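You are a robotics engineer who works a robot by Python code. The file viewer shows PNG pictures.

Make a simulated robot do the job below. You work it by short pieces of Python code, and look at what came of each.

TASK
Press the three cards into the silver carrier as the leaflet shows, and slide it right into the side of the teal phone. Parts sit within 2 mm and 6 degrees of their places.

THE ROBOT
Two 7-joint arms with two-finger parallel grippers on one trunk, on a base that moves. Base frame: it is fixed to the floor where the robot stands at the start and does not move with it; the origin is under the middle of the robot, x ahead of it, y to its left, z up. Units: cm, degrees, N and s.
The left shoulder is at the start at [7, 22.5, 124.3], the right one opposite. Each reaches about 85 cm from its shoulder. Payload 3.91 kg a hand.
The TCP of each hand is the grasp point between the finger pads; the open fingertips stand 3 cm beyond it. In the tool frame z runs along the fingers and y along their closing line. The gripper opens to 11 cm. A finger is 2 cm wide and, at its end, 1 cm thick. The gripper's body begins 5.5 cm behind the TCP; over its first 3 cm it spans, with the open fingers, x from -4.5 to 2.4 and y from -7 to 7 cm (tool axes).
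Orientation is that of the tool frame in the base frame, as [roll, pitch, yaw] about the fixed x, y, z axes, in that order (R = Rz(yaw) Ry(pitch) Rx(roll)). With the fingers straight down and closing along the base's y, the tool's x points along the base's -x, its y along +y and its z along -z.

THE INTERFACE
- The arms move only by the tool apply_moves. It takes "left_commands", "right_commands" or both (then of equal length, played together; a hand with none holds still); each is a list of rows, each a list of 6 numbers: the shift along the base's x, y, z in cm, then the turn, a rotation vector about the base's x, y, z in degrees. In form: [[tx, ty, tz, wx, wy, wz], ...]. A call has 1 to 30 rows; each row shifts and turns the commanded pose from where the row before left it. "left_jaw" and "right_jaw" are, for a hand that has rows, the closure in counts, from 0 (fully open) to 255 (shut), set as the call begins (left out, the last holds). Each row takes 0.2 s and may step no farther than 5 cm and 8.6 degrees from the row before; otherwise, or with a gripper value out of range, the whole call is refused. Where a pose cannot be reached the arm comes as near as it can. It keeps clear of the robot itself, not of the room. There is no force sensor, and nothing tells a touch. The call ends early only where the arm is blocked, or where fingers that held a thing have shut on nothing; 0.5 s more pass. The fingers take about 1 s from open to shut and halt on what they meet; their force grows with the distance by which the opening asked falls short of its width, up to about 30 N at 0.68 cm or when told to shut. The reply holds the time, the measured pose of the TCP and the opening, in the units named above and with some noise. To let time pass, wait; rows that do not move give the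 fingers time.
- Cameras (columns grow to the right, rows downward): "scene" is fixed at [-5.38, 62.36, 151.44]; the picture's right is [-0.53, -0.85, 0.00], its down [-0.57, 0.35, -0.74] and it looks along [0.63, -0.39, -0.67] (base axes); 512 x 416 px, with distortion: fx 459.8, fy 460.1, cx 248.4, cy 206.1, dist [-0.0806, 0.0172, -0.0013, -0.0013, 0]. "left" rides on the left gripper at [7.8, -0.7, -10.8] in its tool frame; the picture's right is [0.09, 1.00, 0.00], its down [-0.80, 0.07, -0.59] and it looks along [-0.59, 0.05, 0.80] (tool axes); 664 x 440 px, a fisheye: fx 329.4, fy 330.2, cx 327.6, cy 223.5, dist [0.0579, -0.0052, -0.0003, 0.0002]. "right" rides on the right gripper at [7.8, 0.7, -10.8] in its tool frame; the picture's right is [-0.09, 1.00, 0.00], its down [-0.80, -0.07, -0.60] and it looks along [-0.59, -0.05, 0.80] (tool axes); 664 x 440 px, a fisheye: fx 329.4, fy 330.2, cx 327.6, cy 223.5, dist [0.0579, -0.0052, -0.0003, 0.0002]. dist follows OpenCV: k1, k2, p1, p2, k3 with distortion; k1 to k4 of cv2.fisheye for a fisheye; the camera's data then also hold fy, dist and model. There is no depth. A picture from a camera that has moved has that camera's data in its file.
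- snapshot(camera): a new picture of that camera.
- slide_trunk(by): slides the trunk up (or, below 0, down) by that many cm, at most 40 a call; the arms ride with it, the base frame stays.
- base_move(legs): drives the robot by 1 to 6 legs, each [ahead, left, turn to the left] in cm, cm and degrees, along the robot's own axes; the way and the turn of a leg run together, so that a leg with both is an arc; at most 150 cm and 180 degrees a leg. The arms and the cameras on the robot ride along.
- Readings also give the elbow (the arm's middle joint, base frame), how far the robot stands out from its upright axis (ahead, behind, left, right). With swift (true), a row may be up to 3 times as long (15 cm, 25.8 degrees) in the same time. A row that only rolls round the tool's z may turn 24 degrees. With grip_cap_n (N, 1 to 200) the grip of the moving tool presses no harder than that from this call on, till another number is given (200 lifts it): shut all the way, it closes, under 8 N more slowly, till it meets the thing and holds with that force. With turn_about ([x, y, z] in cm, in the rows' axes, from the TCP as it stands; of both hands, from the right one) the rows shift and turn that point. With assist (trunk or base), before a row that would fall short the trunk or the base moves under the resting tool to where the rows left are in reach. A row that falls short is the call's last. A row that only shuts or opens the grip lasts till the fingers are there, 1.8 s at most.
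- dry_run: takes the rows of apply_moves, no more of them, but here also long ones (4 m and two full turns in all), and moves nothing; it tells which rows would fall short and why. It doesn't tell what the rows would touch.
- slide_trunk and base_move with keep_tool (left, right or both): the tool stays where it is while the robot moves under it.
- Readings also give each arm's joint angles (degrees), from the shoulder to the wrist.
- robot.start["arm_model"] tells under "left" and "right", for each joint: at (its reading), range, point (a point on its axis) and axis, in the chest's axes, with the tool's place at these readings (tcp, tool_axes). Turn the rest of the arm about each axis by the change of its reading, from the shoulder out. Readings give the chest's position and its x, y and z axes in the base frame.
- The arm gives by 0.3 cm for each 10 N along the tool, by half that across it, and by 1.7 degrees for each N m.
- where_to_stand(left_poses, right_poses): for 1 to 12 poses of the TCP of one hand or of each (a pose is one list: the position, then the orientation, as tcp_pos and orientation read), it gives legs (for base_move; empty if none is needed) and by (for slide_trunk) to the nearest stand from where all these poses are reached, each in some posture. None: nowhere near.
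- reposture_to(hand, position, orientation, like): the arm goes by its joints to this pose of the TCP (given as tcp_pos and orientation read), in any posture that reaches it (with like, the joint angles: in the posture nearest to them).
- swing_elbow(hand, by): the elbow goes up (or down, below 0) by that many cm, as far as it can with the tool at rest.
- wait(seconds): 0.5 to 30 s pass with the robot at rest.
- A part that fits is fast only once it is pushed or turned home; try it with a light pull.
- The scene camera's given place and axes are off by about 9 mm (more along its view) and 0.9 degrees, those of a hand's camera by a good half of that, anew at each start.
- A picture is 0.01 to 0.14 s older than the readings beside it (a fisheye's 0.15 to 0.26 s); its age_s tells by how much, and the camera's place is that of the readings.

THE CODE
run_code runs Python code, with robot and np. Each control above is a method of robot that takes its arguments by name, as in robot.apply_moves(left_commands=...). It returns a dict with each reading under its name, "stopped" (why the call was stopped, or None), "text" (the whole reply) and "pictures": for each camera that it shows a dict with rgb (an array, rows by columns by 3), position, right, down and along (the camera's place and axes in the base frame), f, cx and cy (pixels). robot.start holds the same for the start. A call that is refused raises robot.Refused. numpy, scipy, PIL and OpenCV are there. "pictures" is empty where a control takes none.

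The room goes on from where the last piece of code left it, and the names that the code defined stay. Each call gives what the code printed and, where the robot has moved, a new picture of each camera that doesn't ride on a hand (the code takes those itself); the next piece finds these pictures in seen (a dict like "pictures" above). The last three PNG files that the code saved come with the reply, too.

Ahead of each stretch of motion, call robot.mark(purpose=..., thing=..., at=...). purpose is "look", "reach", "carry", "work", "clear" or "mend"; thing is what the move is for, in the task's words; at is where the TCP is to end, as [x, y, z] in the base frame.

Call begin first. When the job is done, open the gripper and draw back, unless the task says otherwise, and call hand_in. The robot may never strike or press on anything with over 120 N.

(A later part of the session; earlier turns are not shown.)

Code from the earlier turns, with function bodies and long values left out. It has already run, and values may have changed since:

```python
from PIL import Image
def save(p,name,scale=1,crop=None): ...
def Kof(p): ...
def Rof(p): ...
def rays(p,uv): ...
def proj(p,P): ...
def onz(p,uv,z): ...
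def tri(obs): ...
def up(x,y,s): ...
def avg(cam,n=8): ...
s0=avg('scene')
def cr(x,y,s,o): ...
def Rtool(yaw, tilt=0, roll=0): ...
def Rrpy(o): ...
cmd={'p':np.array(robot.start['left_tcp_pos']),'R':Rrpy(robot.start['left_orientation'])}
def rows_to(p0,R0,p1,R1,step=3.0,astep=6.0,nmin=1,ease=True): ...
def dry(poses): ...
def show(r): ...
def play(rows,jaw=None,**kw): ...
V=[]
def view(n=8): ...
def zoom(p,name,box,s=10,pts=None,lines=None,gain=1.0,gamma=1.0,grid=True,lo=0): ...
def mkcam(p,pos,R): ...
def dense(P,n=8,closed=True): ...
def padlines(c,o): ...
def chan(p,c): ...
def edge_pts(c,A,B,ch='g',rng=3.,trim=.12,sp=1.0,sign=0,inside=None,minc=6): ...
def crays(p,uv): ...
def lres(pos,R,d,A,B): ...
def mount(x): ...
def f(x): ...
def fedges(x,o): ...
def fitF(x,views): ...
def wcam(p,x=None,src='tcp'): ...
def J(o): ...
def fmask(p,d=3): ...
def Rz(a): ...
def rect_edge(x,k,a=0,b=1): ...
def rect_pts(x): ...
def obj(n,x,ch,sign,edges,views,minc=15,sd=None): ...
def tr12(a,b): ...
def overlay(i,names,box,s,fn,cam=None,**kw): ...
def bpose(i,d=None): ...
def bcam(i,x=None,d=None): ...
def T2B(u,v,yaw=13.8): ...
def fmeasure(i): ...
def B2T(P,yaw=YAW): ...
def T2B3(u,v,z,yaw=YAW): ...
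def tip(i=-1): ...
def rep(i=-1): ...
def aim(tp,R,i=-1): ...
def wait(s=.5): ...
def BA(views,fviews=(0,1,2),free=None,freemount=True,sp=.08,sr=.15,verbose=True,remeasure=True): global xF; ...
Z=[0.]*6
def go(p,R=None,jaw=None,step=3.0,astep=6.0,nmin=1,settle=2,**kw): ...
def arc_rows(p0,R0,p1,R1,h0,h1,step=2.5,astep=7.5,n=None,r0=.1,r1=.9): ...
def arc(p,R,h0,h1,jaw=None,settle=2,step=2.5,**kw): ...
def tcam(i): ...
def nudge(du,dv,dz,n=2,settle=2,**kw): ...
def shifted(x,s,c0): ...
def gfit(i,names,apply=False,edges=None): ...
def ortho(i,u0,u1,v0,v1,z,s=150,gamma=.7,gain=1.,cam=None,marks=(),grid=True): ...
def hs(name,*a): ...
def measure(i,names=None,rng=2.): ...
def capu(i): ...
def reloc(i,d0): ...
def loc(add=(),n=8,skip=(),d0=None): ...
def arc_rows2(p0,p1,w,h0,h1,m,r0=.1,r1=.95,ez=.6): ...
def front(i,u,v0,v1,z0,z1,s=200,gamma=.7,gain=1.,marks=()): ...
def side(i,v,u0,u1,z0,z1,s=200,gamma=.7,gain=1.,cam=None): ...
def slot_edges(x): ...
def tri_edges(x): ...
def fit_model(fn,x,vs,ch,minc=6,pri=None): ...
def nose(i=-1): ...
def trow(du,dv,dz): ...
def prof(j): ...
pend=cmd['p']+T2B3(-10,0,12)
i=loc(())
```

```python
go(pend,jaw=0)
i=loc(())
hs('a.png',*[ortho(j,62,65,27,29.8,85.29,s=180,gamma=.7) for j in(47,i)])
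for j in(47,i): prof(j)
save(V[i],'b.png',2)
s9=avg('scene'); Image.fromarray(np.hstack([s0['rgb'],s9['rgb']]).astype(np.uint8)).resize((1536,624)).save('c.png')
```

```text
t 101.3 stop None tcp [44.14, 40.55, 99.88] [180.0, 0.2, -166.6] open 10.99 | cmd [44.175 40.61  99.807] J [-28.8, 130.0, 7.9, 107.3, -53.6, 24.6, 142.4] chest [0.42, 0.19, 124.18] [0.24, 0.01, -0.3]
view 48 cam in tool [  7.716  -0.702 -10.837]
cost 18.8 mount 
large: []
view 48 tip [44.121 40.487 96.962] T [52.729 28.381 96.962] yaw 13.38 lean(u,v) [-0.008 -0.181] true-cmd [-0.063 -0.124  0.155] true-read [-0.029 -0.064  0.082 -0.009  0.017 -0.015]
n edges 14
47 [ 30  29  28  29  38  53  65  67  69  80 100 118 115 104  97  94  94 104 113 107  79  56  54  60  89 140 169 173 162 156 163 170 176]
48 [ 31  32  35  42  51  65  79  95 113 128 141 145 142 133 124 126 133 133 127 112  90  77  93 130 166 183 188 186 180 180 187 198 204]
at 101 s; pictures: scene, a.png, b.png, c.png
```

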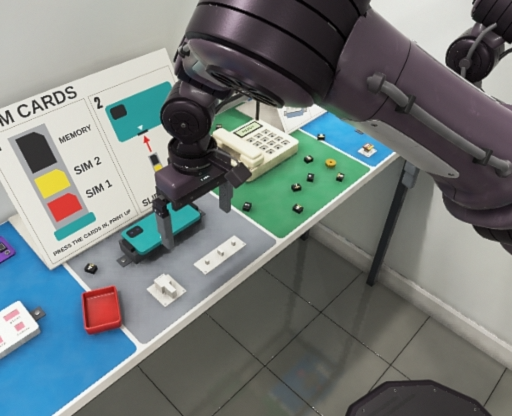

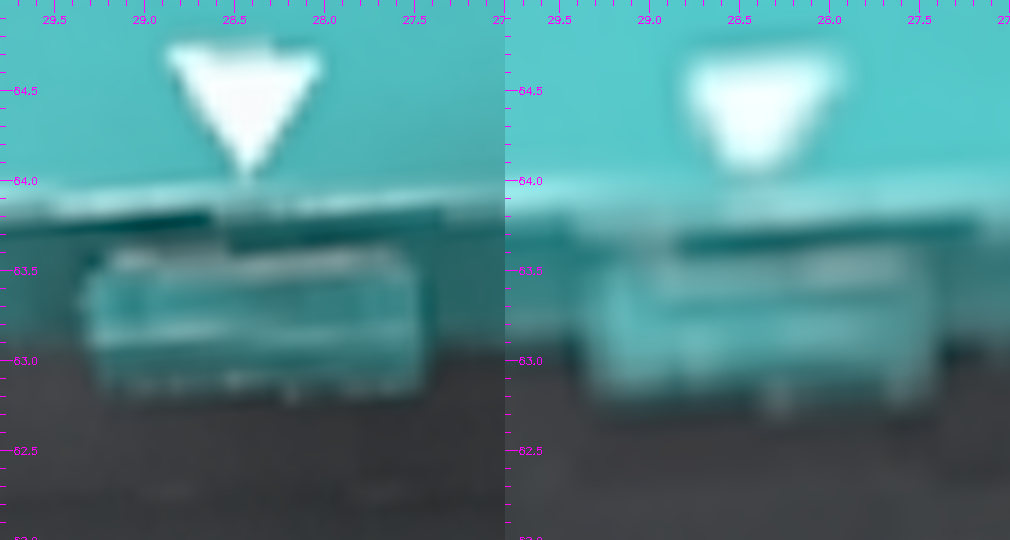

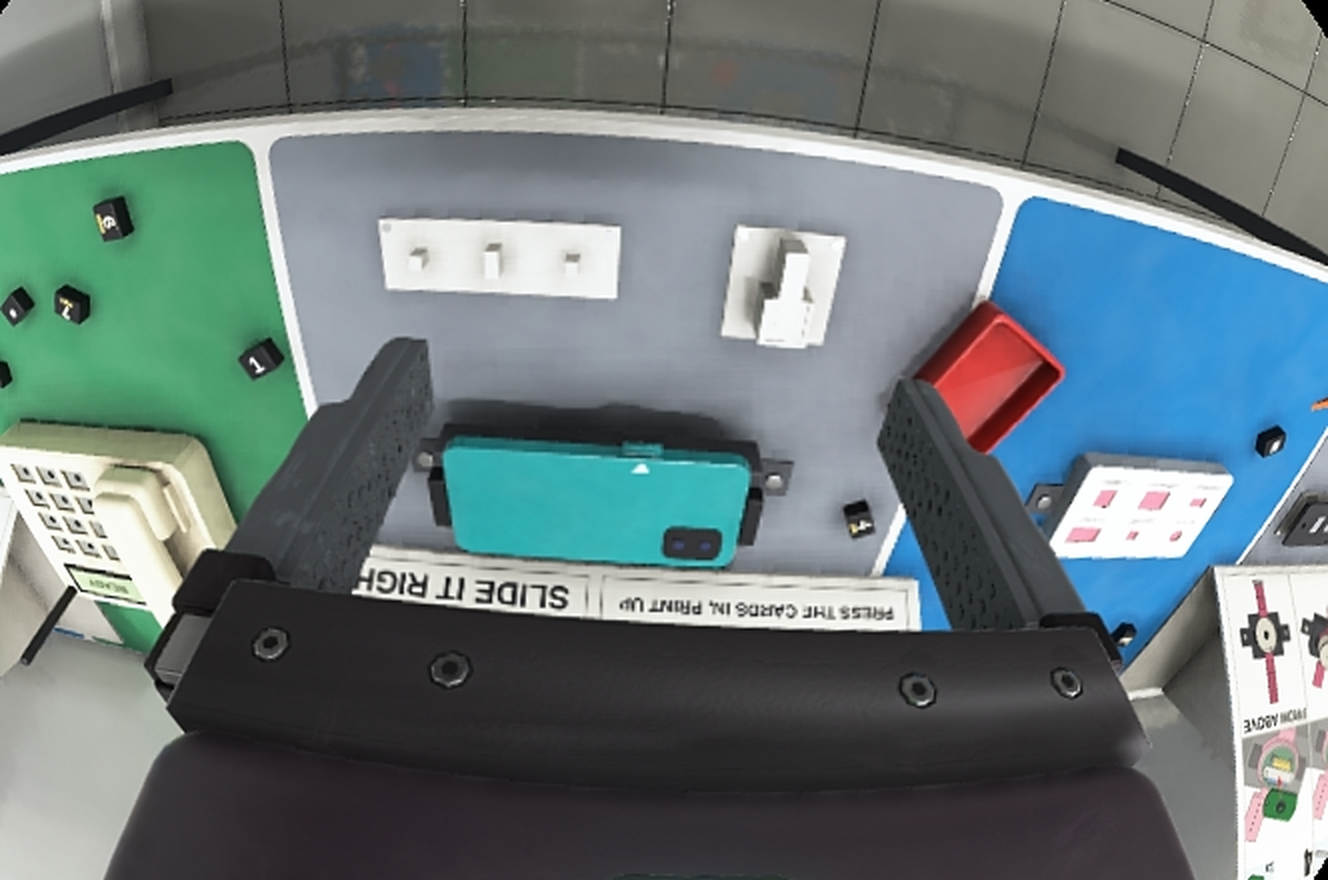

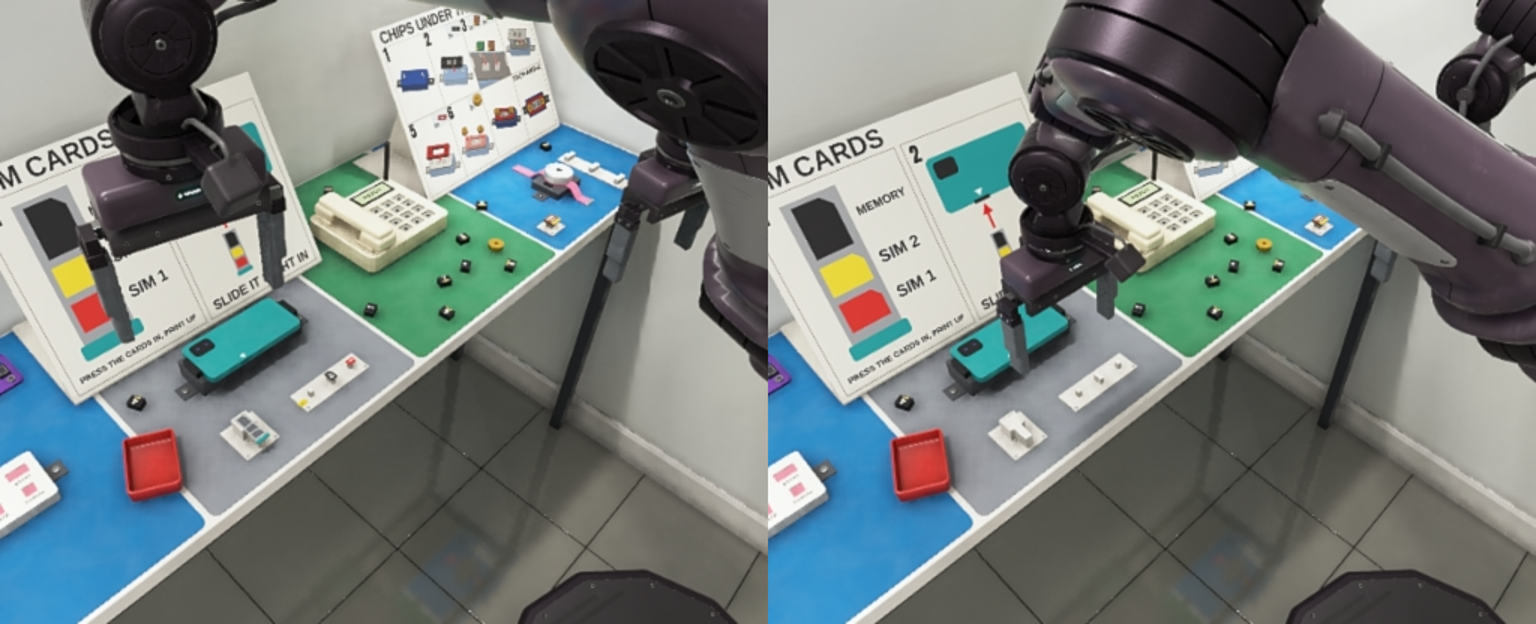

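Request:
hand_in()

```text
Handed in.
```

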